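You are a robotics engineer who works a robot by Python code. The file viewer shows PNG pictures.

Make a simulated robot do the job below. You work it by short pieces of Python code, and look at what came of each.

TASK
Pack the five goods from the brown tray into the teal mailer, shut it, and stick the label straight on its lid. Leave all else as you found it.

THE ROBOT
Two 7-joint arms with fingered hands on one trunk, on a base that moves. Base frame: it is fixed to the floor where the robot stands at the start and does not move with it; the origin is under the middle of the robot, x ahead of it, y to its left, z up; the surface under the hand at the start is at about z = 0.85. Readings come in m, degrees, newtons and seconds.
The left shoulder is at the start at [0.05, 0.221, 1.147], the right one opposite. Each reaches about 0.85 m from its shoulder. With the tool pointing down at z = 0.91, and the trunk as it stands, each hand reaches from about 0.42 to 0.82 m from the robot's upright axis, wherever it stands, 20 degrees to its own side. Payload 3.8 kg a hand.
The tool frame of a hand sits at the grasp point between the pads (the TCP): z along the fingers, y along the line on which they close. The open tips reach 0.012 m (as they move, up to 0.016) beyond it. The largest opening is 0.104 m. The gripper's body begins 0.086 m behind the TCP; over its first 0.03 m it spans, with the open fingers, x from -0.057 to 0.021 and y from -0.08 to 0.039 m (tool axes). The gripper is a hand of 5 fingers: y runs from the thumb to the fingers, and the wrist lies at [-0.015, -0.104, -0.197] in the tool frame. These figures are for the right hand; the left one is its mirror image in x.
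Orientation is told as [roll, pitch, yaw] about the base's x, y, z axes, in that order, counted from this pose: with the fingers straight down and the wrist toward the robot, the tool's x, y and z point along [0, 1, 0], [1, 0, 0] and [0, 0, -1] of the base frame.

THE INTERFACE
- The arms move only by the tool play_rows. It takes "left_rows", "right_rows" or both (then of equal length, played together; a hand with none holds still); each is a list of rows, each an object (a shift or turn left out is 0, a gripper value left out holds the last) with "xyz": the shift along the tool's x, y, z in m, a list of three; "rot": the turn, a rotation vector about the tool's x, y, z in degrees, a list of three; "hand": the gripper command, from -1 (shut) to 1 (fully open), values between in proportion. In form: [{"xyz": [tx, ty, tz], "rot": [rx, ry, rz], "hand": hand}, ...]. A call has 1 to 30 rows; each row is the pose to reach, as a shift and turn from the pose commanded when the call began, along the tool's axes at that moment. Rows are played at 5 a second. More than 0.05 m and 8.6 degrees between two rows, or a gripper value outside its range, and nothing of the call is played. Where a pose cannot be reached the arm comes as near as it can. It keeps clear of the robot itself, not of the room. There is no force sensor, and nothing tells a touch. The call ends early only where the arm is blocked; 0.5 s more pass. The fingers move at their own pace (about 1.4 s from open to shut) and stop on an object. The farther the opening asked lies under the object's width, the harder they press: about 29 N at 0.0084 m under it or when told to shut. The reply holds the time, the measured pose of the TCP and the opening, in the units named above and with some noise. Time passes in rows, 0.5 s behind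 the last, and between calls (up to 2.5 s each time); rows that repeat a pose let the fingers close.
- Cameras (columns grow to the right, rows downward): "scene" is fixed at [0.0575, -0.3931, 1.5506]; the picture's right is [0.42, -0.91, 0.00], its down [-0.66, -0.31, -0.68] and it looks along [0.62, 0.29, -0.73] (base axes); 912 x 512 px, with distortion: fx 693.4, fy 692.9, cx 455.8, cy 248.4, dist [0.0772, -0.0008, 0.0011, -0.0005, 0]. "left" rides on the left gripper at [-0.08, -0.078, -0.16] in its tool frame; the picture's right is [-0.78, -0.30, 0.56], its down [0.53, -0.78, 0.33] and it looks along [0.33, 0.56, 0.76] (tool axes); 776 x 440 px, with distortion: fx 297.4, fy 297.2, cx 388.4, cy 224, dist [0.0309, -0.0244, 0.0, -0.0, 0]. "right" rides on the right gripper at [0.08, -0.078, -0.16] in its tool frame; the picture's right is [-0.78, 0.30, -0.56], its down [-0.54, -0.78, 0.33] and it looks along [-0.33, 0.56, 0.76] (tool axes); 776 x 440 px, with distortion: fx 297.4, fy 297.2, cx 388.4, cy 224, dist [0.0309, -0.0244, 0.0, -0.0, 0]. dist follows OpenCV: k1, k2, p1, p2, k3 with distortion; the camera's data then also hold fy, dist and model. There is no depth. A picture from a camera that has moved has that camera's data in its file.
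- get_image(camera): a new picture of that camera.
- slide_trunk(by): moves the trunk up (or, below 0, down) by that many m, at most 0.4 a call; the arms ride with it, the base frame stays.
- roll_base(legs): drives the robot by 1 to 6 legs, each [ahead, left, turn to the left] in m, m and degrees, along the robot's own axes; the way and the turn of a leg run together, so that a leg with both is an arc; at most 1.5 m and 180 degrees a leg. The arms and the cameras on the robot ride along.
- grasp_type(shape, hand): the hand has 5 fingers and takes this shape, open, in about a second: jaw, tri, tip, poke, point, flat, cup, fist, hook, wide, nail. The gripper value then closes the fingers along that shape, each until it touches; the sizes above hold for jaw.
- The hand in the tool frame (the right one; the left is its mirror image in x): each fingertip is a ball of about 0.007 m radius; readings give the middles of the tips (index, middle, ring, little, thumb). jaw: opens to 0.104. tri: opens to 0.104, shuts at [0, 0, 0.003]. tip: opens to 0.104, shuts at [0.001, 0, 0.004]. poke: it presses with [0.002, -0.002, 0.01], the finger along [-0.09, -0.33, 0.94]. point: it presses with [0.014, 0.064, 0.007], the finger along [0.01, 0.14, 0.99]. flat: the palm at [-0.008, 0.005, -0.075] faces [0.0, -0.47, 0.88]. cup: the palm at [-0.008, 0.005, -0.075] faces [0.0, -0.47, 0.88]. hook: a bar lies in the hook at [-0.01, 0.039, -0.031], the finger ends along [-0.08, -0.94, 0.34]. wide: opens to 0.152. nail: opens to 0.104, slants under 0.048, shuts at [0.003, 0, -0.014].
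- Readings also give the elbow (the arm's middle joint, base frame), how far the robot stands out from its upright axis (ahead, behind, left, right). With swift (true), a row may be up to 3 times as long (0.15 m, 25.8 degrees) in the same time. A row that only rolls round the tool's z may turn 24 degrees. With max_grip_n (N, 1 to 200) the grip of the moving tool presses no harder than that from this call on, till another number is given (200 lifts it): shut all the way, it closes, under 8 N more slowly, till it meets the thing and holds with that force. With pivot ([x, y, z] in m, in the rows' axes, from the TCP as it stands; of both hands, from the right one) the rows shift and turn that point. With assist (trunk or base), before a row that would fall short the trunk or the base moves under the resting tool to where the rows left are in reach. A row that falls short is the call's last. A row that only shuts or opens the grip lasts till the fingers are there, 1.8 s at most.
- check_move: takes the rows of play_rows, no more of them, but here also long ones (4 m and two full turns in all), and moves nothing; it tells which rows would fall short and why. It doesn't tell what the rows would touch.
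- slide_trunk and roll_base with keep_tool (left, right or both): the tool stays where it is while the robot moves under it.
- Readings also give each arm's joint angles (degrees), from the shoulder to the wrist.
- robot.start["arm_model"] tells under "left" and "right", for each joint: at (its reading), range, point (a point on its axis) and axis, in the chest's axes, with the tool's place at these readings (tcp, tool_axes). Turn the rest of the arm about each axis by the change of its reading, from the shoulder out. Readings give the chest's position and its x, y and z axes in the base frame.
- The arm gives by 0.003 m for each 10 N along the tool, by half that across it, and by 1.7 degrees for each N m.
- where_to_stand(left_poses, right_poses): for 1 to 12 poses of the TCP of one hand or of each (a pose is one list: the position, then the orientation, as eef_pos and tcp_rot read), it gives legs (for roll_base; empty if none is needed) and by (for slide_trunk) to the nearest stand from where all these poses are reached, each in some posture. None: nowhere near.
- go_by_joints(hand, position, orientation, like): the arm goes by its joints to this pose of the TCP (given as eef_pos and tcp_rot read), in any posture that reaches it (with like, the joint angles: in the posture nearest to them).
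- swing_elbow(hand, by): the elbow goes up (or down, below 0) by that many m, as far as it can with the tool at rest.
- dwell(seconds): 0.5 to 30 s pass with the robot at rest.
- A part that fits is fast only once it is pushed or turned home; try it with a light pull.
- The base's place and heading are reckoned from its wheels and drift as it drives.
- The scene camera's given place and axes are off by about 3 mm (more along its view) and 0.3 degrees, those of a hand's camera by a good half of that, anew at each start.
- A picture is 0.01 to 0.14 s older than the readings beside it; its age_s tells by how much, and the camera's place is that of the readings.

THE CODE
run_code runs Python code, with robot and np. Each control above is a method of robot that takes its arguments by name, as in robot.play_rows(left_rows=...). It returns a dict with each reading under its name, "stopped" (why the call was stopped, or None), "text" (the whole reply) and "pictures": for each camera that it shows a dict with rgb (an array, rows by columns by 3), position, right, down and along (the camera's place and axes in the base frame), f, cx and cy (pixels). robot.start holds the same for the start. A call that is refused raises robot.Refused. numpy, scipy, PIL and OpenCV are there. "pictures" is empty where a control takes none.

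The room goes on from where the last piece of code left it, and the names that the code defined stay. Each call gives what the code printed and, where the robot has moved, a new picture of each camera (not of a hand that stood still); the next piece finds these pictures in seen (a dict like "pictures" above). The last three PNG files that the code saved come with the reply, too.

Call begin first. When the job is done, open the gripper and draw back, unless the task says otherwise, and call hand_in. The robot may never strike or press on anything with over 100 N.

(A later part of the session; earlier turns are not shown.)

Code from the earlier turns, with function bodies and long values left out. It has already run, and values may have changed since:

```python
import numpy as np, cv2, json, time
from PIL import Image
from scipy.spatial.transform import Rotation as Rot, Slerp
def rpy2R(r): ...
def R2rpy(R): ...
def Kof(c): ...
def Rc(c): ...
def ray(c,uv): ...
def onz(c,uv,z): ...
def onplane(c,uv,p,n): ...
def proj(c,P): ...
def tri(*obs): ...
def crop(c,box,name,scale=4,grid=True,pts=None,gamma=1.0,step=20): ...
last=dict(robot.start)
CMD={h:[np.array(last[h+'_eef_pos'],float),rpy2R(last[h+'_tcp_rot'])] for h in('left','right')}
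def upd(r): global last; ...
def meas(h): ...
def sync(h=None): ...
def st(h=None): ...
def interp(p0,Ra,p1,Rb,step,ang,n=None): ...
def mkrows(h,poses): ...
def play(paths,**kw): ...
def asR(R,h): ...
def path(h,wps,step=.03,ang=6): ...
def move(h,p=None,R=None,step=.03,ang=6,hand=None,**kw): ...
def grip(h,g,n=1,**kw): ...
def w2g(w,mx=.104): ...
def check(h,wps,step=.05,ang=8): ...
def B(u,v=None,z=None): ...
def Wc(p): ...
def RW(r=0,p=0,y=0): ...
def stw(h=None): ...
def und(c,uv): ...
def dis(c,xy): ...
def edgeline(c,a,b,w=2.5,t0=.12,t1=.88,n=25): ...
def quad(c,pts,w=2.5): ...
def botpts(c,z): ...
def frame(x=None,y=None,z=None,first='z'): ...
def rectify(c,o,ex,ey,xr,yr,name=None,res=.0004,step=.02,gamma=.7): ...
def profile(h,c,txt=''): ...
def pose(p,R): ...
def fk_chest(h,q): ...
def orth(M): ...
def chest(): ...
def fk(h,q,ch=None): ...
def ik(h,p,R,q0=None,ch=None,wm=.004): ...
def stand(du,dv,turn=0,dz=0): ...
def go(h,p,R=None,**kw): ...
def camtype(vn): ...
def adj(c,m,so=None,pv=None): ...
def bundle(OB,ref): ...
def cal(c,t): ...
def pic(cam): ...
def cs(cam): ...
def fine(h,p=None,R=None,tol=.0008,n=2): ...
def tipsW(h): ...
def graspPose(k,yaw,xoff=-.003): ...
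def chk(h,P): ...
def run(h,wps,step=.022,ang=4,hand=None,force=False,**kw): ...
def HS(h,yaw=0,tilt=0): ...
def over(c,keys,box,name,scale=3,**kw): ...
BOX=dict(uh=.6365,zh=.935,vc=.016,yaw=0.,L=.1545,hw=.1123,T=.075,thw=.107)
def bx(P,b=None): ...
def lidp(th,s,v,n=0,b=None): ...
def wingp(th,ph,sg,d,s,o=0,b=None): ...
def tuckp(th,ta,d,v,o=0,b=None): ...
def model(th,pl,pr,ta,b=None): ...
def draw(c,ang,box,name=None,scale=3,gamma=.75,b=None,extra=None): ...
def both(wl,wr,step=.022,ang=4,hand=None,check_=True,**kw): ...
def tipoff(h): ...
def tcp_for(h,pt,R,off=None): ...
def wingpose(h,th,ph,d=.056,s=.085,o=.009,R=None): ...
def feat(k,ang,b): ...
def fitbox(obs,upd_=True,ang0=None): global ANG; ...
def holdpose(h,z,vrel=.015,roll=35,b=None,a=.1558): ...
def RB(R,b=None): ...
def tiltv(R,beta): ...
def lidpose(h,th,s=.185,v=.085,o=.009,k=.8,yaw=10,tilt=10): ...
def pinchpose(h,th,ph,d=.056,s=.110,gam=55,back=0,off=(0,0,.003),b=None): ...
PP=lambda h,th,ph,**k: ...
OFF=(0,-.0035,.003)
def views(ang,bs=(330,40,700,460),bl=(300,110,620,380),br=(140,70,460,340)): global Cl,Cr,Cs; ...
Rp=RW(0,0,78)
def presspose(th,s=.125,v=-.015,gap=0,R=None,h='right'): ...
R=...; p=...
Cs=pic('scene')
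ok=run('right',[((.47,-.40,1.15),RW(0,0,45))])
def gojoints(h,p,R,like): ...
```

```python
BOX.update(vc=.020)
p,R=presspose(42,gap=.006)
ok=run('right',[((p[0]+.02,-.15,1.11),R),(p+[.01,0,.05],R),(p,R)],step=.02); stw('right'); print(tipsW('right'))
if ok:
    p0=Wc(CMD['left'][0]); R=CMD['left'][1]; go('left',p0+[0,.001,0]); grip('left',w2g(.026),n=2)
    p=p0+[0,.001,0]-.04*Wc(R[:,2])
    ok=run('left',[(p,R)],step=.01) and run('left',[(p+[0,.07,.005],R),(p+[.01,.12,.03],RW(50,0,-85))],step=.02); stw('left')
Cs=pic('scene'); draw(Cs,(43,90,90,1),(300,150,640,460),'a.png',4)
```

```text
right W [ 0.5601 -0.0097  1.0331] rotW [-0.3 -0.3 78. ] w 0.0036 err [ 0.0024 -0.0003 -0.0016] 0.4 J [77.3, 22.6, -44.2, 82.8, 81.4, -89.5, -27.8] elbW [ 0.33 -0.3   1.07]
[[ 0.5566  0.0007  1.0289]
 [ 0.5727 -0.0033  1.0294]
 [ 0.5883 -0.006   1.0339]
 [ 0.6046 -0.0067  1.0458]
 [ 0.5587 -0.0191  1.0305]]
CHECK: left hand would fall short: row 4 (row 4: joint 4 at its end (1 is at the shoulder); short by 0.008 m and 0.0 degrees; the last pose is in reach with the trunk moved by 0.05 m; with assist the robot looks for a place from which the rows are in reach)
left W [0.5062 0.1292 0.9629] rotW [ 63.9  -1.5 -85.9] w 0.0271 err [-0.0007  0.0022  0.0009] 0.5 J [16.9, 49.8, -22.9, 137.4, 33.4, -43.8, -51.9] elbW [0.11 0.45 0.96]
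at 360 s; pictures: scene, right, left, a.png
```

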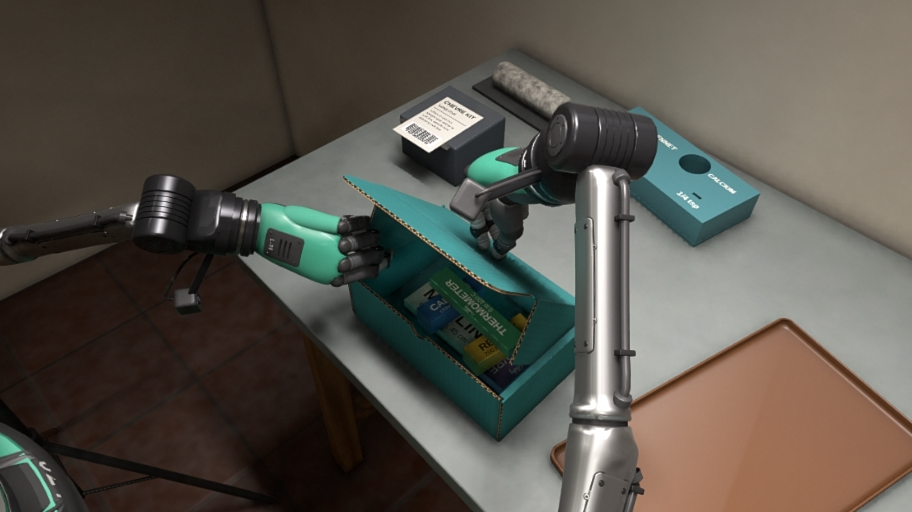

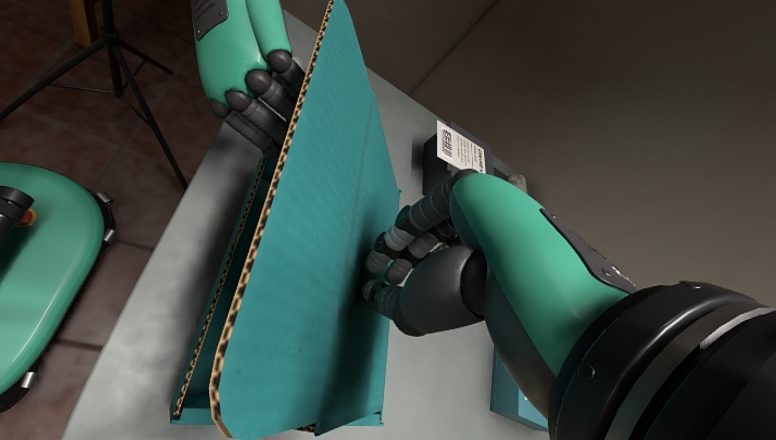

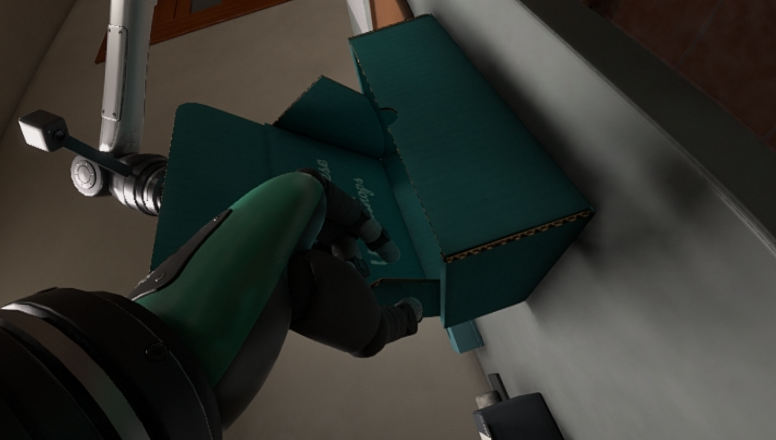

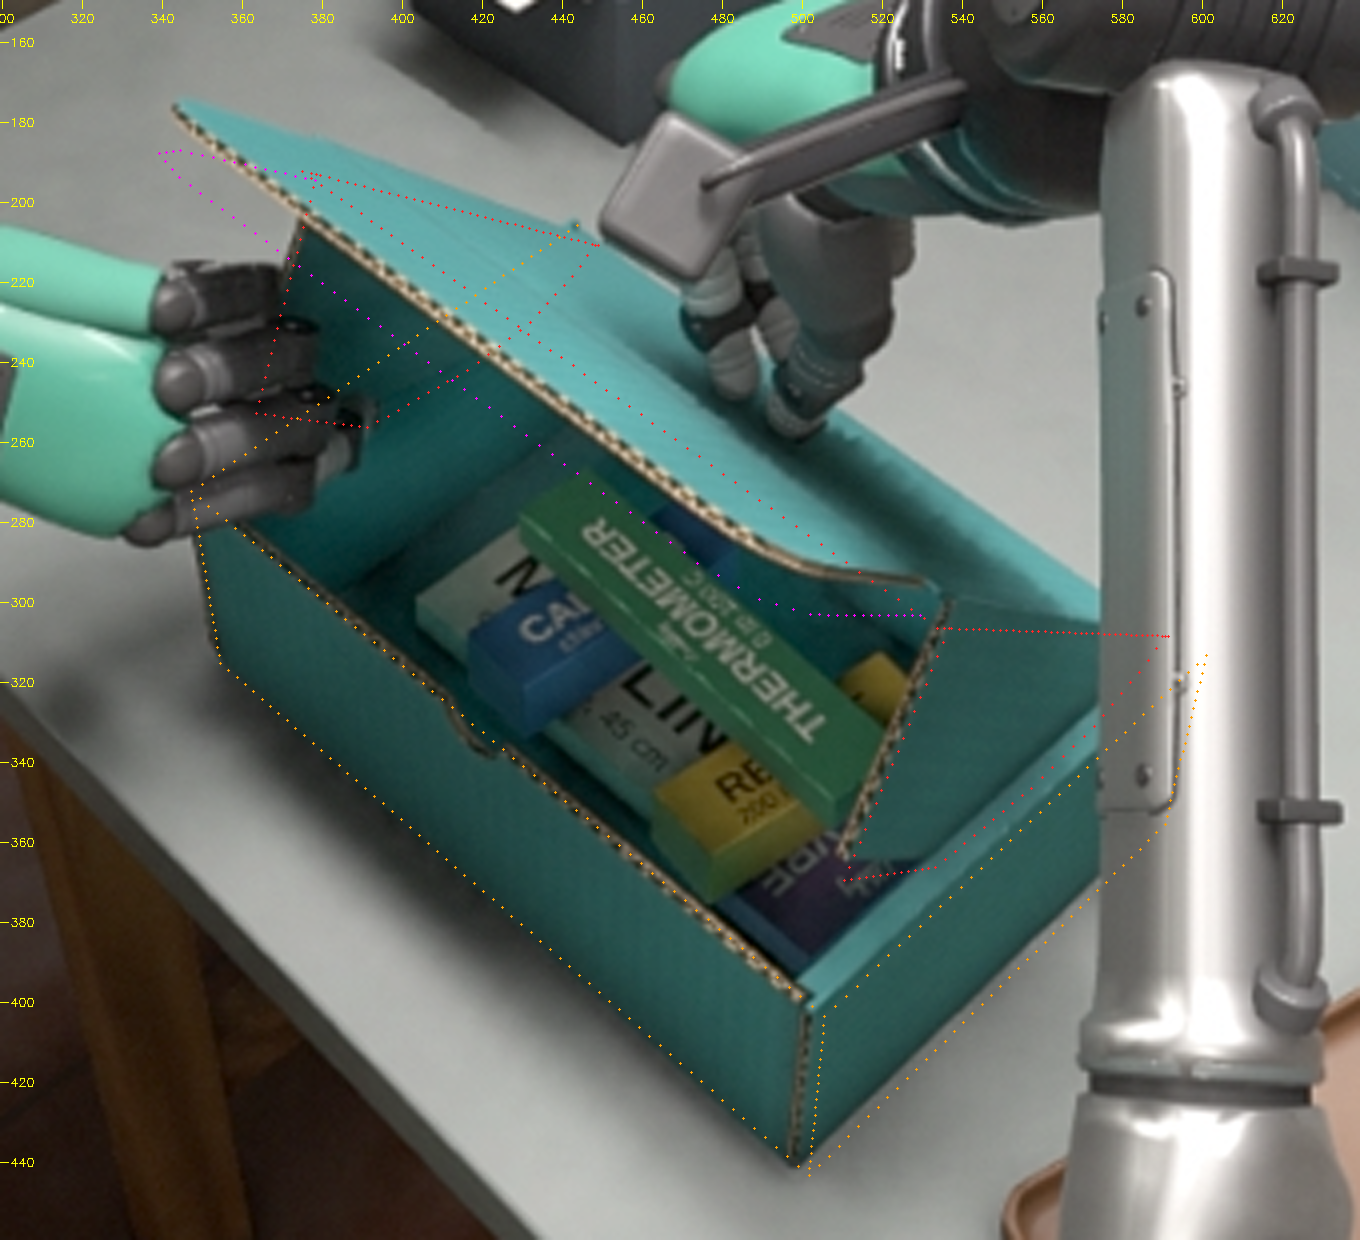

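```python
BOX.update(vc=.0235)
def Rz(a): return Rot.from_euler('z',a,degrees=True).as_matrix()
p0=Wc(CMD['left'][0]); R=CMD['left'][1]; p=p0-.037*Wc(R[:,2]); R2=Rz(-14)@R
ok=run('left',[(p,R2)],step=.01) and run('left',[(p+[0,.07,.005],Rz(-20)@R),(p+[.02,.12,.03],RW(35,0,-95))],step=.02); stw('left')
Cs=pic('scene'); draw(Cs,(45.5,90,90,1),(300,150,640,460),'a.png',4)
```

```text
left W [0.4928 0.247  1.0077] rotW [ 34.8  -0.1 -94.8] w 0.0271 err [-0.0009  0.0019 -0.0005] 0.3 J [-13.8, 104.0, 22.2, 119.5, 129.5, -40.5, -87.6] elbW [0.11 0.51 1.21]
at 364 s; pictures: scene, left, a.png
```

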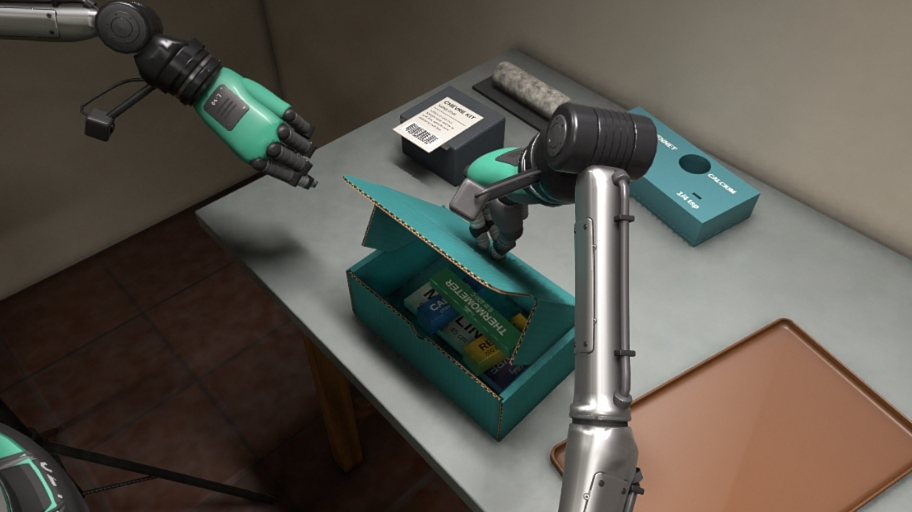

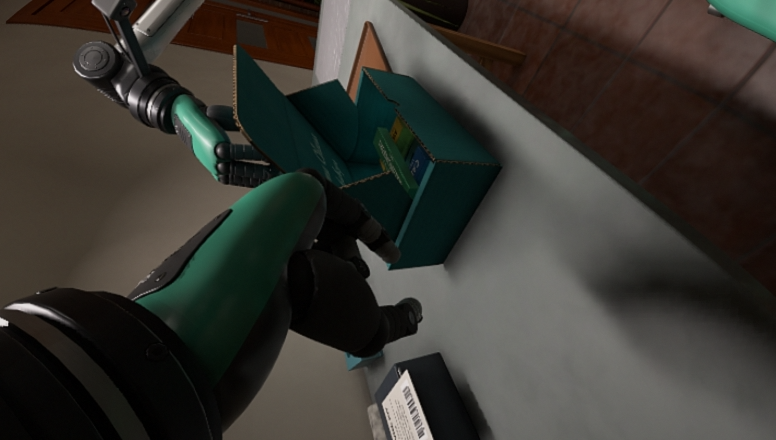

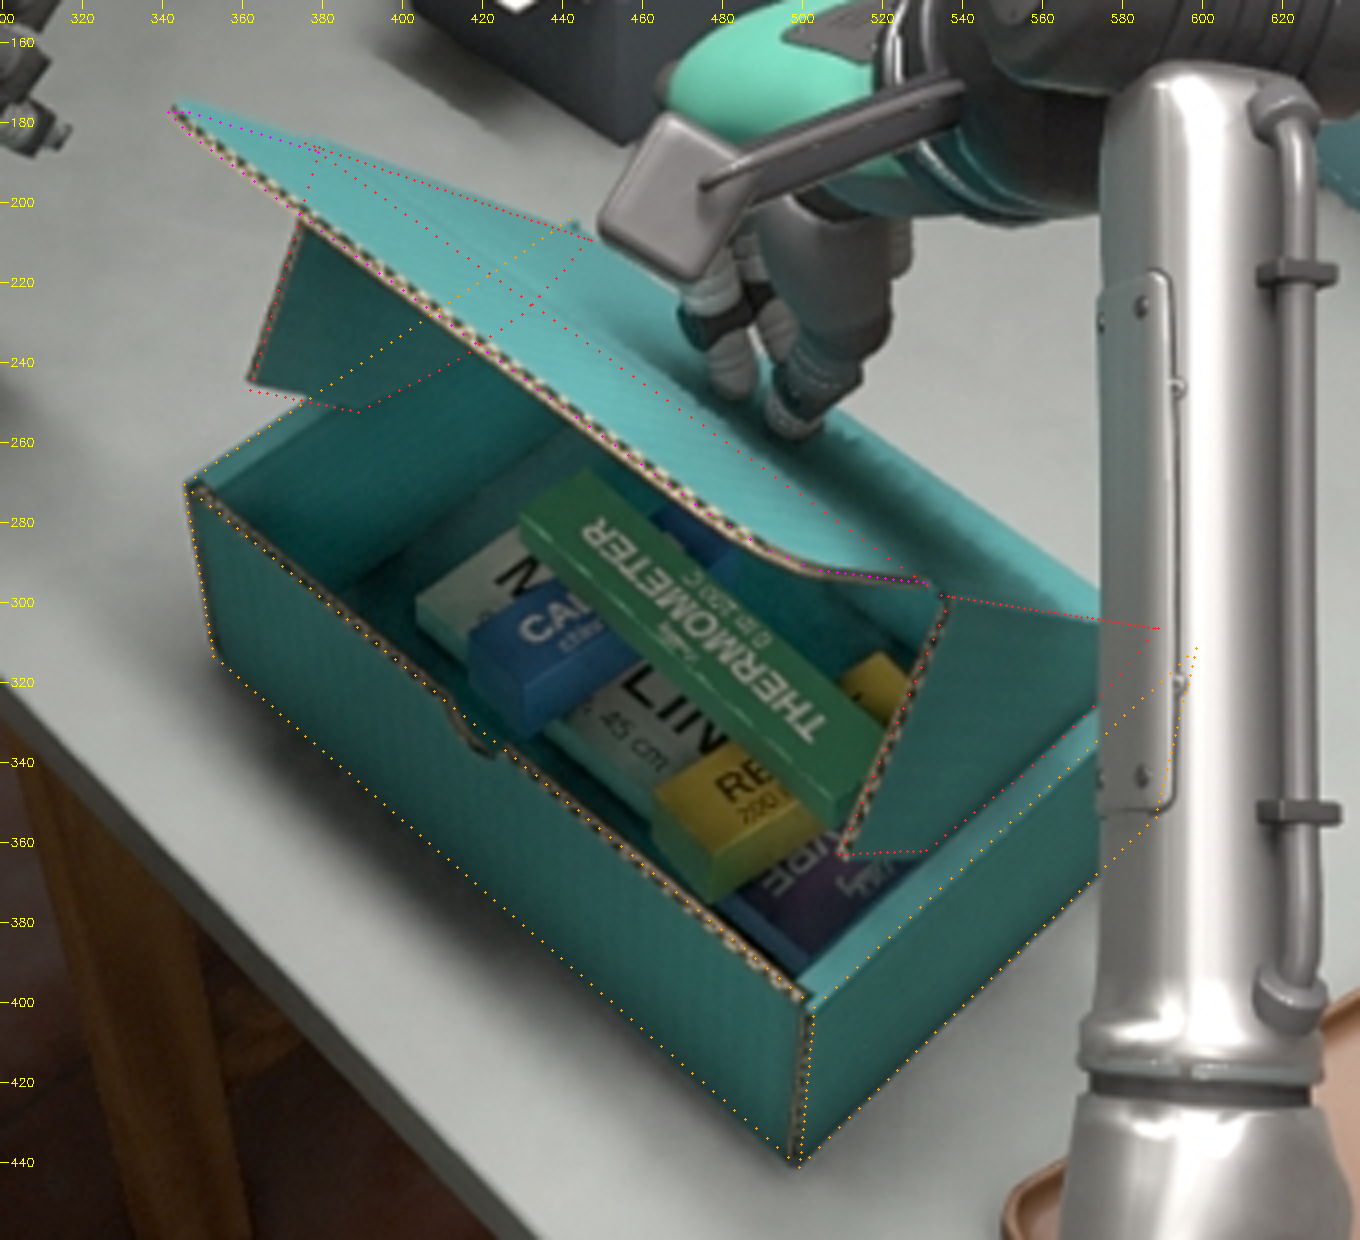

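```python
ok=run('right',[presspose(t) for t in np.linspace(44,20,9)],step=.007); stw('right')
a=draw(pic('scene'),(20,90,90,1),(280,150,640,460),scale=2.5)
if ok: ok=run('right',[presspose(t) for t in np.linspace(18,2,7)],step=.006); stw('right')
b=draw(pic('scene'),(2,90,90,1),(280,150,640,460),scale=2.5); Image.fromarray(np.hstack([a,b])).save('a.png')
```

```text
right W [ 0.5269 -0.0062  0.9919] rotW [-0.3 -0.3 78. ] w 0.0044 err [0.001  0.0013 0.0006] 0.4 J [70.0, 27.5, -45.7, 93.9, 80.1, -85.4, -24.1] elbW [ 0.31 -0.32  1.04]
right W [ 0.5174 -0.0083  0.9541] rotW [-0.3 -0.3 78. ] w 0.0053 err [ 0.002  -0.0003  0.0005] 0.4 J [65.0, 29.5, -46.6, 97.0, 78.1, -82.1, -24.9] elbW [ 0.3  -0.33  1.02]
at 368 s; pictures: scene, right, a.png
```

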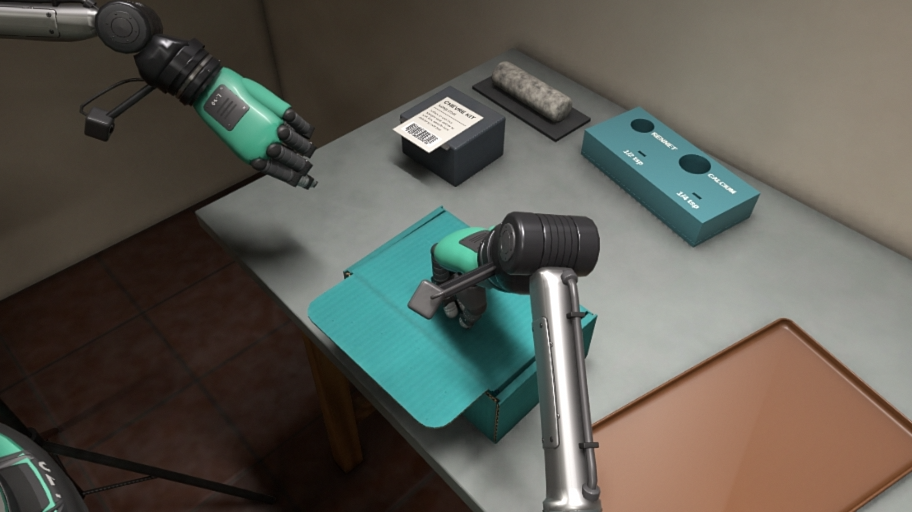

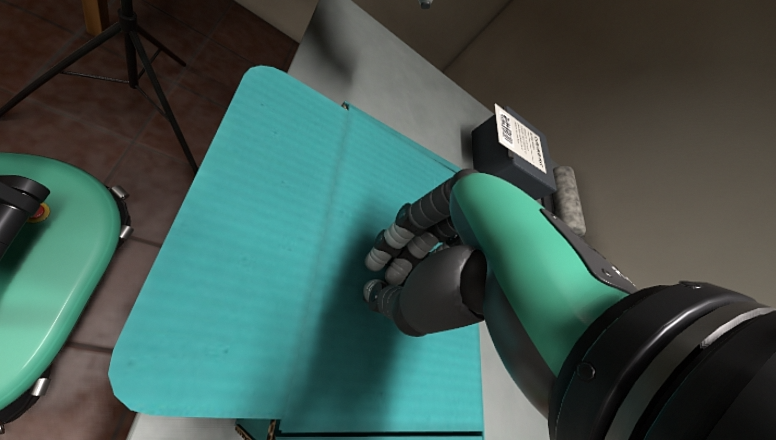

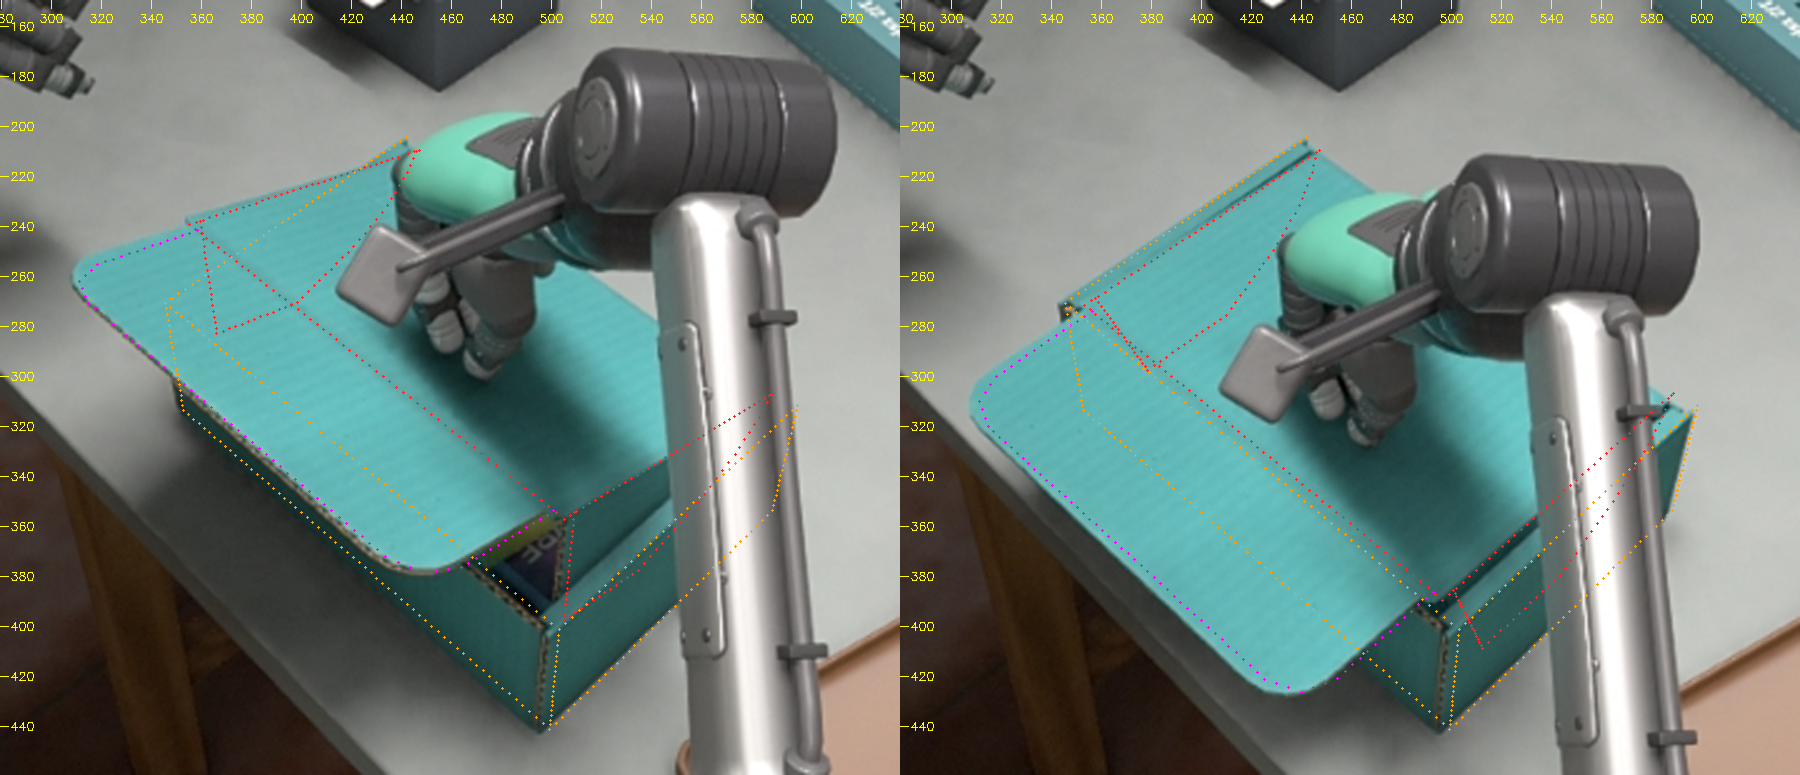

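```python
BOX.update(uh=.633)
run('right',[presspose(t) for t in np.linspace(4,34,8)]+[((.58,-.02,1.06),Rp)],step=.008)
ok=run('left',[((.47,.36,1.10),RW(0,0,-45))])
if ok: gojoints('left',(.49,.35,1.09),(0,0,-45),[55,55,-10,105,85,-100,-10])
Cs=pic('scene'); Cl=pic('left'); Cr=pic('right')
draw(Cs,(15,90,90,1),(280,150,640,460),'a.png',4); draw(Cl,(15,90,90,1),(380,0,740,260),'b.png',4)
```

```text
stopped None
left W [0.4908 0.35   1.0892] rotW [  0.1   0.1 -45.2] w 0.0271 err [0. 0. 0.] 0.0 J [60.0, 67.0, -17.8, 101.0, 94.9, -93.0, -19.0] elbW [0.17 0.5  1.09]
at 379 s; pictures: scene, right, left, a.png, b.png
```

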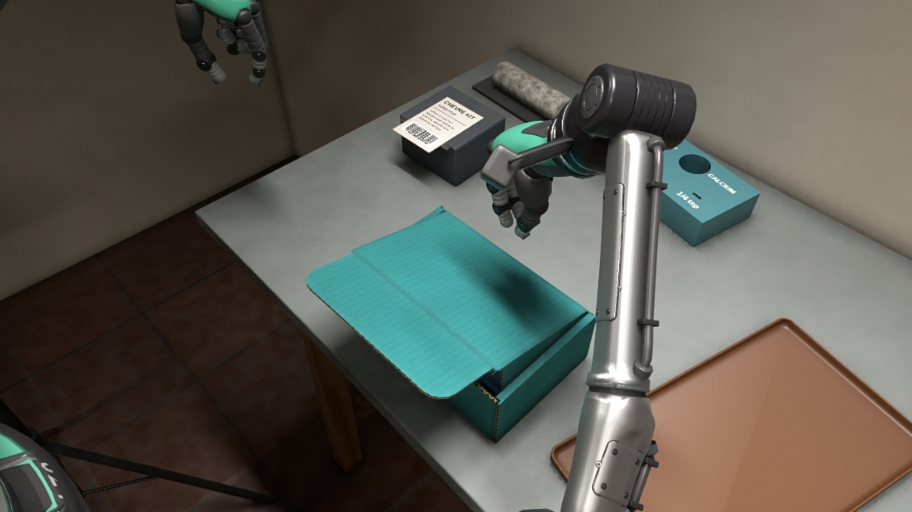

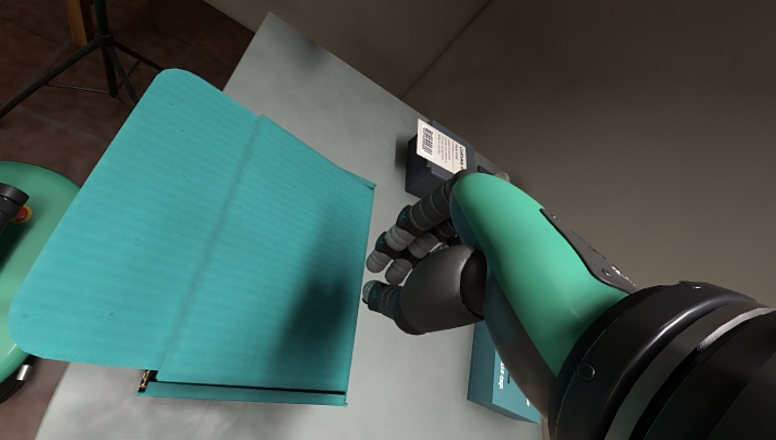

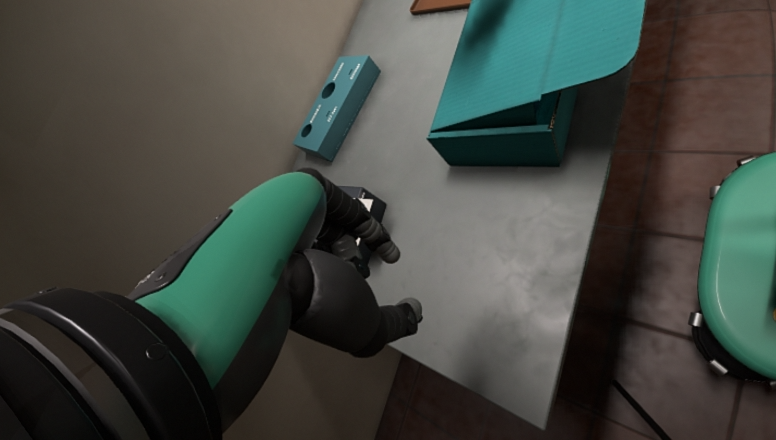

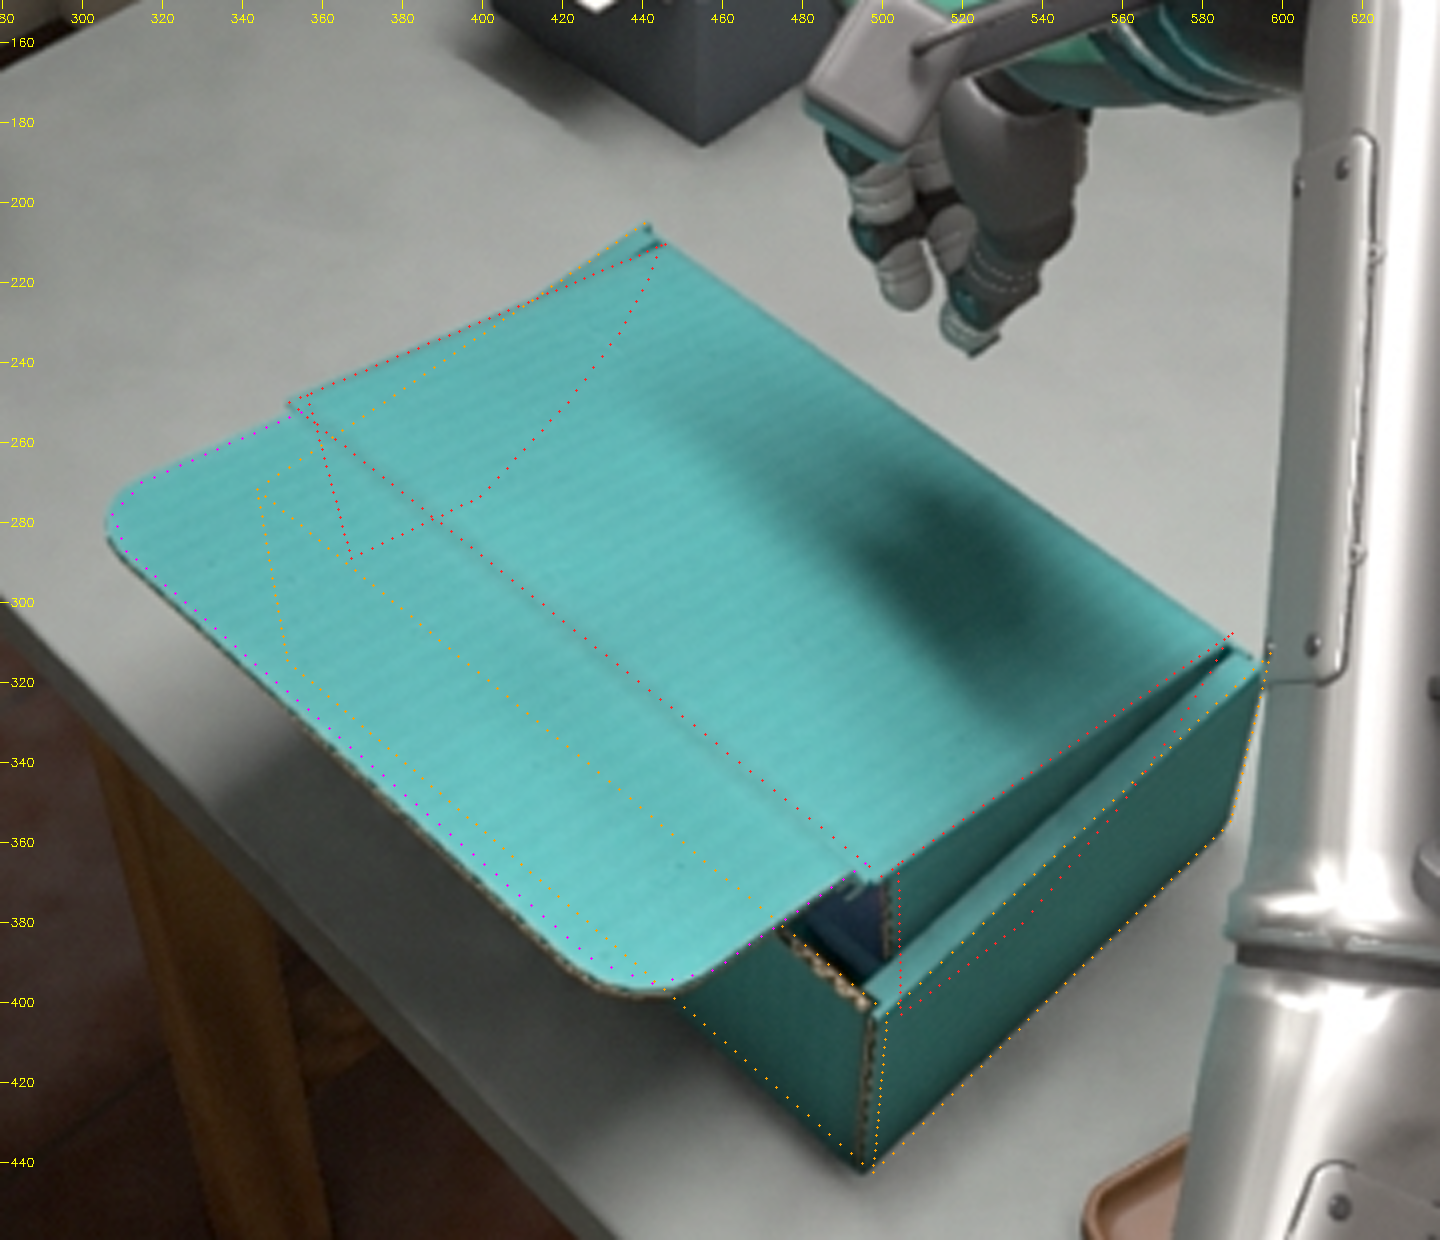

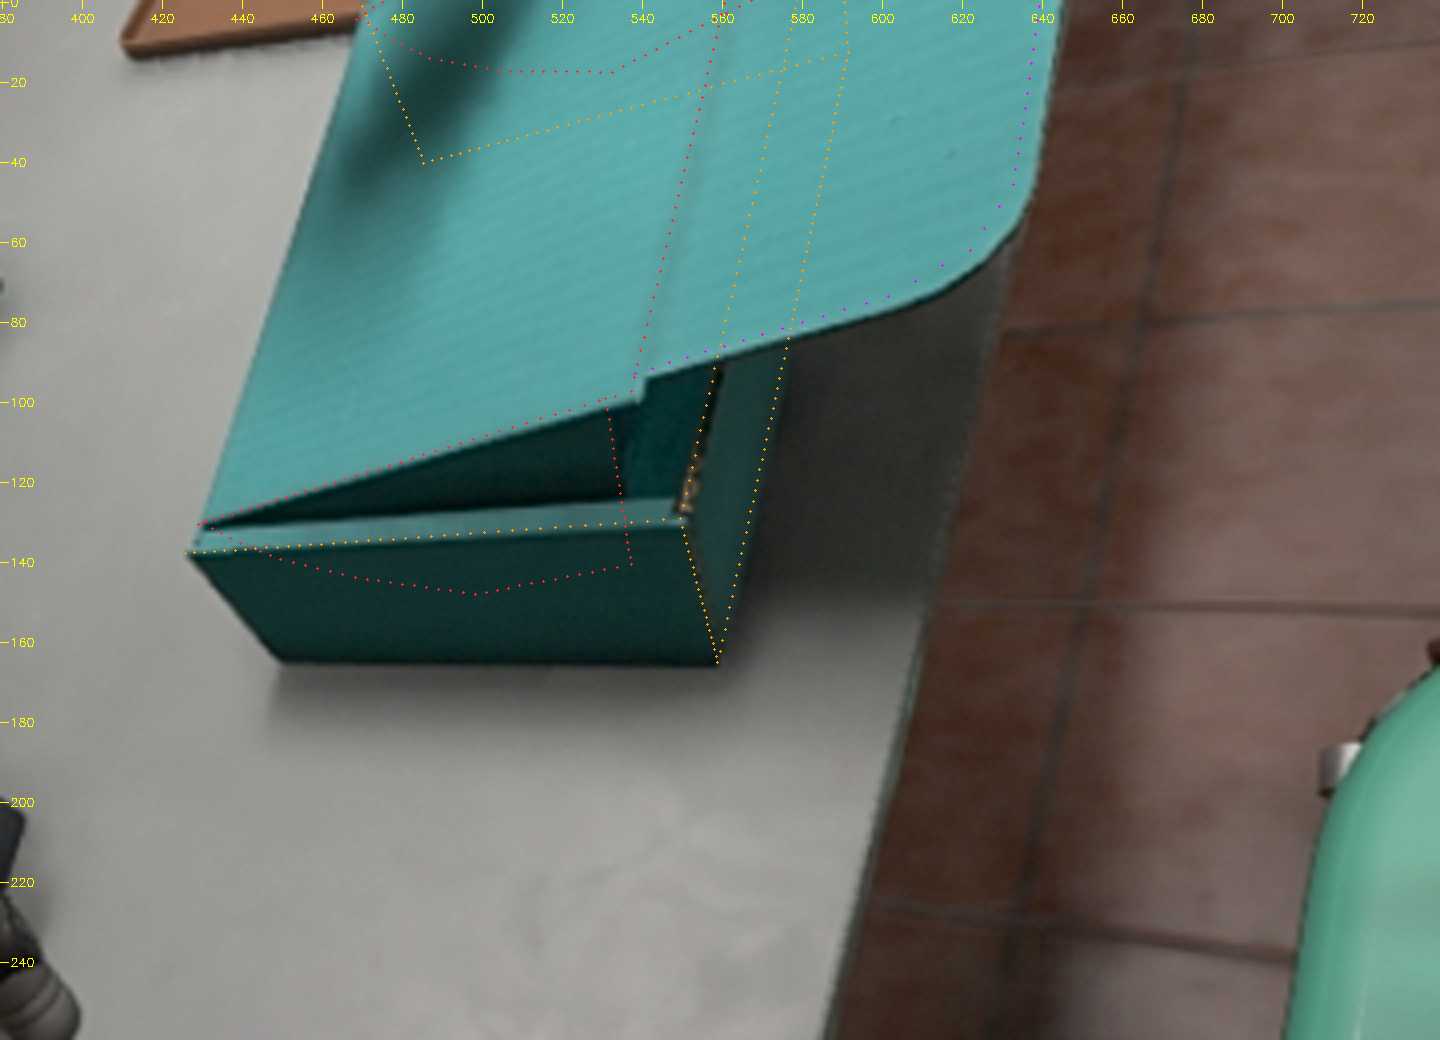

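```python
fitbox([(Cs,{'FRt':(498.5,404),'FRb':(495,443),'BLt':(440.5,206.5),'lidR':(498.5,370.5),'lidL':(350.5,250)}),(Cl,{'FLt':(551,130.5),'FLb':(559,165.5),'BLt':(425.5,138),'BLb':(449.5,165),'lidL':(539.5,99.5)}),(Cr,{'FRt':(138,396.5),'BRt':(347,405),'BLt':(375,185),'lidL':(262,114)})],ang0=(14,90,90,1))
upd(robot.grasp_type(shape='poke',hand='left')); print(last['left_fingertips'])
POFF=np.array(last['left_fingertips'][0])
def flappose(th,ta,d=.055,v=.0,o=.009,R=None,h='left',off=None):
    R=Rf if R is None else R
    return (tcp_for(h,tuckp(th,ta,d,v,o),R,off=POFF if off is None else off),R)
for rw in [(40,0,-90),(40,0,-105),(30,-15,-80),(35,-20,-90)]:
    Rf=RW(*rw); q=[50,50,-30,120,70,-70,-40]; print(rw,Wc(Rf[:,2]))
    for th,ta in[(14,0),(3,55),(8,78),(33,106)]:
        p,R=flappose(th,ta); q,e,mg,pts=ik('left',B(p),R,q); print('  ',p.round(3),q.round(0),round(e,4),round(mg),Wc(pts[3]).round(2),Wc(pts[5]).round(2))
```

```text
uh 0.6307 vc 0.0237 yaw 2.4 | lid 14.3 wL 90.0 wR 90.0 tuck 1.0 max res 1.8
[[-0.002, 0.0048, 0.0044], [0.0084, -0.0028, -0.0454], [0.0251, -0.0081, -0.0506], [0.0369, -0.0088, -0.0561], [-0.0103, 0.0006, -0.0391]]
(40, 0, -90) [ 0.6428  0.     -0.766 ]
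   [0.428 0.02  0.999] [ 81.  50. -71. 139.  54. -60. -12.] 0.0001 5 [0.26 0.44 1.09] [0.31 0.12 1.16]
   [0.434 0.02  0.91 ] [ 56.  48. -65. 136.  38. -57. -20.] 0.0001 8 [0.23 0.44 1.01] [0.32 0.12 1.07]
   [0.449 0.021 0.913] [ 58.  47. -65. 133.  40. -57. -22.] 0.0001 11 [0.23 0.43 1.01] [0.33 0.13 1.07]
   [0.475 0.022 0.974] [ 74.  47. -68. 130.  53. -57. -21.] 0.0001 14 [0.26 0.43 1.06] [0.36 0.13 1.13]
(40, 0, -105) [ 0.6209 -0.1664 -0.766 ]
   [0.43  0.02  0.999] [ 74.  53. -63. 134.  73. -54. -39.] 0.0001 10 [0.25 0.45 1.08] [0.35 0.15 1.16]
   [0.436 0.02  0.91 ] [ 54.  51. -60. 131.  60. -50. -47.] 0.0001 13 [0.22 0.45 1.01] [0.35 0.15 1.07]
   [0.451 0.021 0.913] [ 56.  50. -60. 128.  62. -50. -49.] 0.0001 16 [0.22 0.44 1.02] [0.37 0.15 1.07]
   [0.477 0.022 0.974] [ 69.  49. -61. 125.  73. -53. -49.] 0.0 19 [0.25 0.44 1.05] [0.39 0.15 1.13]
(30, -15, -80) [ 0.5313 -0.1339 -0.8365]
   [0.428 0.021 0.998] [ 69.  54. -62. 140.  52. -53.  -0.] 0.0001 4 [0.23 0.46 1.06] [0.32 0.15 1.14]
   [0.434 0.021 0.909] [ 44.  50. -55. 136.  39. -48. -10.] 0.0001 8 [0.19 0.45 0.99] [0.32 0.15 1.05]
   [0.449 0.022 0.911] [ 46.  49. -55. 133.  41. -48. -12.] 0.0001 11 [0.2  0.44 0.99] [0.34 0.15 1.06]
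   [0.475 0.023 0.973] [ 63.  50. -59. 130.  53. -50. -10.] 0.0001 14 [0.24 0.44 1.04] [0.37 0.15 1.12]
(35, -20, -90) [ 0.5736 -0.2802 -0.7698]
   [0.429 0.021 0.997] [ 55.  57. -51. 139.  59. -42. -19.] 0.0001 5 [0.2  0.47 1.03] [0.33 0.18 1.12]
   [0.435 0.022 0.908] [ 34.  52. -47. 134.  51. -37. -32.] 0.0001 10 [0.16 0.45 0.98] [0.33 0.18 1.03]
   [0.45  0.022 0.911] [ 36.  51. -47. 131.  54. -37. -34.] 0.0001 13 [0.17 0.45 0.98] [0.35 0.18 1.04]
   [0.476 0.023 0.972] [ 51.  51. -50. 129.  63. -41. -31.] 0.0001 15 [0.21 0.45 1.01] [0.37 0.18 1.1 ]
at 381 s; pictures: scene, left
```

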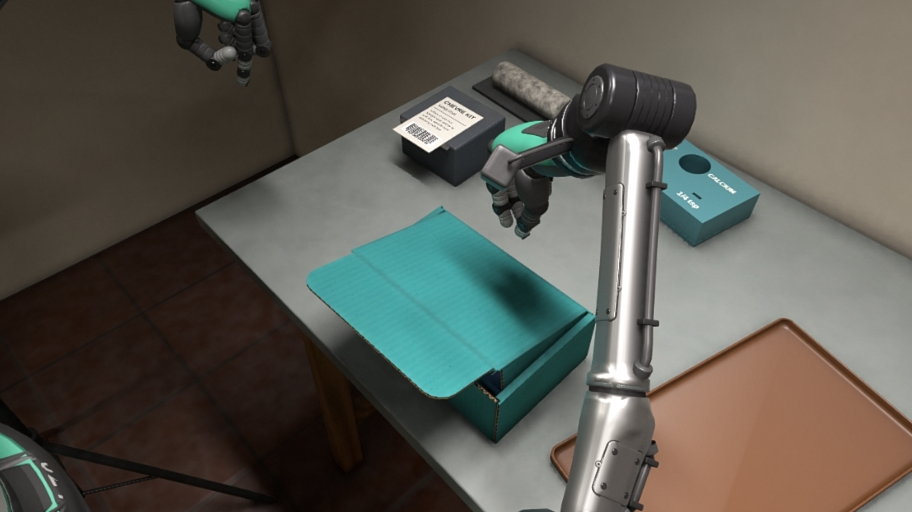

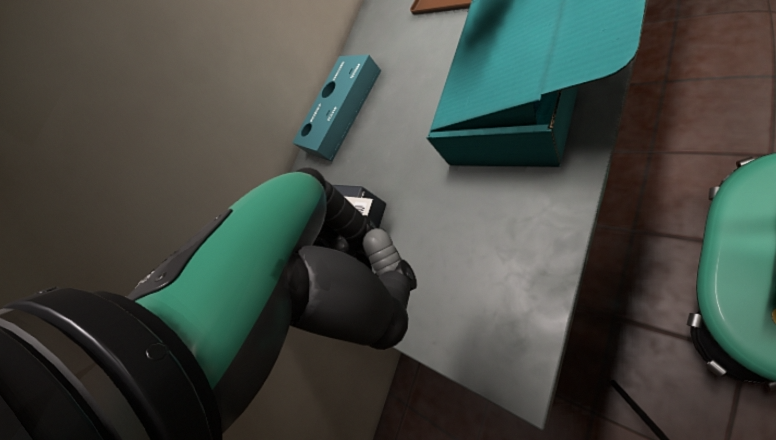

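```python
Rf=RW(40,0,-108)
p,R=presspose(8,s=.02,v=-.003,gap=.008); run('right',[(p+[0,0,.04],R),(p,R)],step=.015); fine('right'); stw('right')
for i in range(7):
    p=p-[0,0,.0025]; go('right',p); e=(meas('right')[0]-CMD['right'][0])[2]; print(p[2].round(4),round(e,4),tipsW('right')[[0,1,4]].round(4).tolist())
    if e>.0035: break
pf,R=flappose(14,0); ok=run('left',[((.45,.20,1.06),RW(20,0,-85)),(pf+[0,.02,.04],R),(pf+[0,0,.012],R)]); stw()
draw(pic('scene'),(10,90,90,1),(280,150,640,460),'a.png',4)
```

```text
right W [0.6183 0.0082 0.9605] rotW [ 0.2 -0.4 78.2] w 0.0037 err [-0.0002 -0.0013  0.0007] 0.5 J [77.2, 14.4, -47.6, 63.3, 78.1, -82.4, -40.6] elbW [ 0.34 -0.26  1.06]
0.9573 0.0003 [[0.6121, 0.0207, 0.9535], [0.6298, 0.0166, 0.9538], [0.6158, 0.0008, 0.9549]]
0.9548 0.0007 [[0.613, 0.0185, 0.9514], [0.6307, 0.0144, 0.9517], [0.6167, -0.0014, 0.9528]]
0.9523 0.0013 [[0.6131, 0.0203, 0.9495], [0.6307, 0.0161, 0.9498], [0.6168, 0.0004, 0.9509]]
0.9498 0.0037 [[0.6128, 0.0202, 0.9494], [0.6304, 0.016, 0.9497], [0.6165, 0.0003, 0.9508]]
left W [0.4289 0.0186 1.0121] rotW [  40.1   -0.1 -107.8] w 0.0 err [-0.0011 -0.0015  0.001 ] 0.2 J [53.8, 40.0, -39.8, 132.8, 70.4, -71.5, -49.5] elbW [0.24 0.41 1.  ]
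right W [0.6166 0.0087 0.9528] rotW [ 0.2 -0.3 78.2] w 0.0042 err [-0.002  -0.0008  0.003 ] 0.4 J [76.4, 14.5, -47.7, 63.4, 77.8, -81.8, -41.0] elbW [ 0.34 -0.26  1.06]
at 392 s; pictures: scene, right, left, a.png
```

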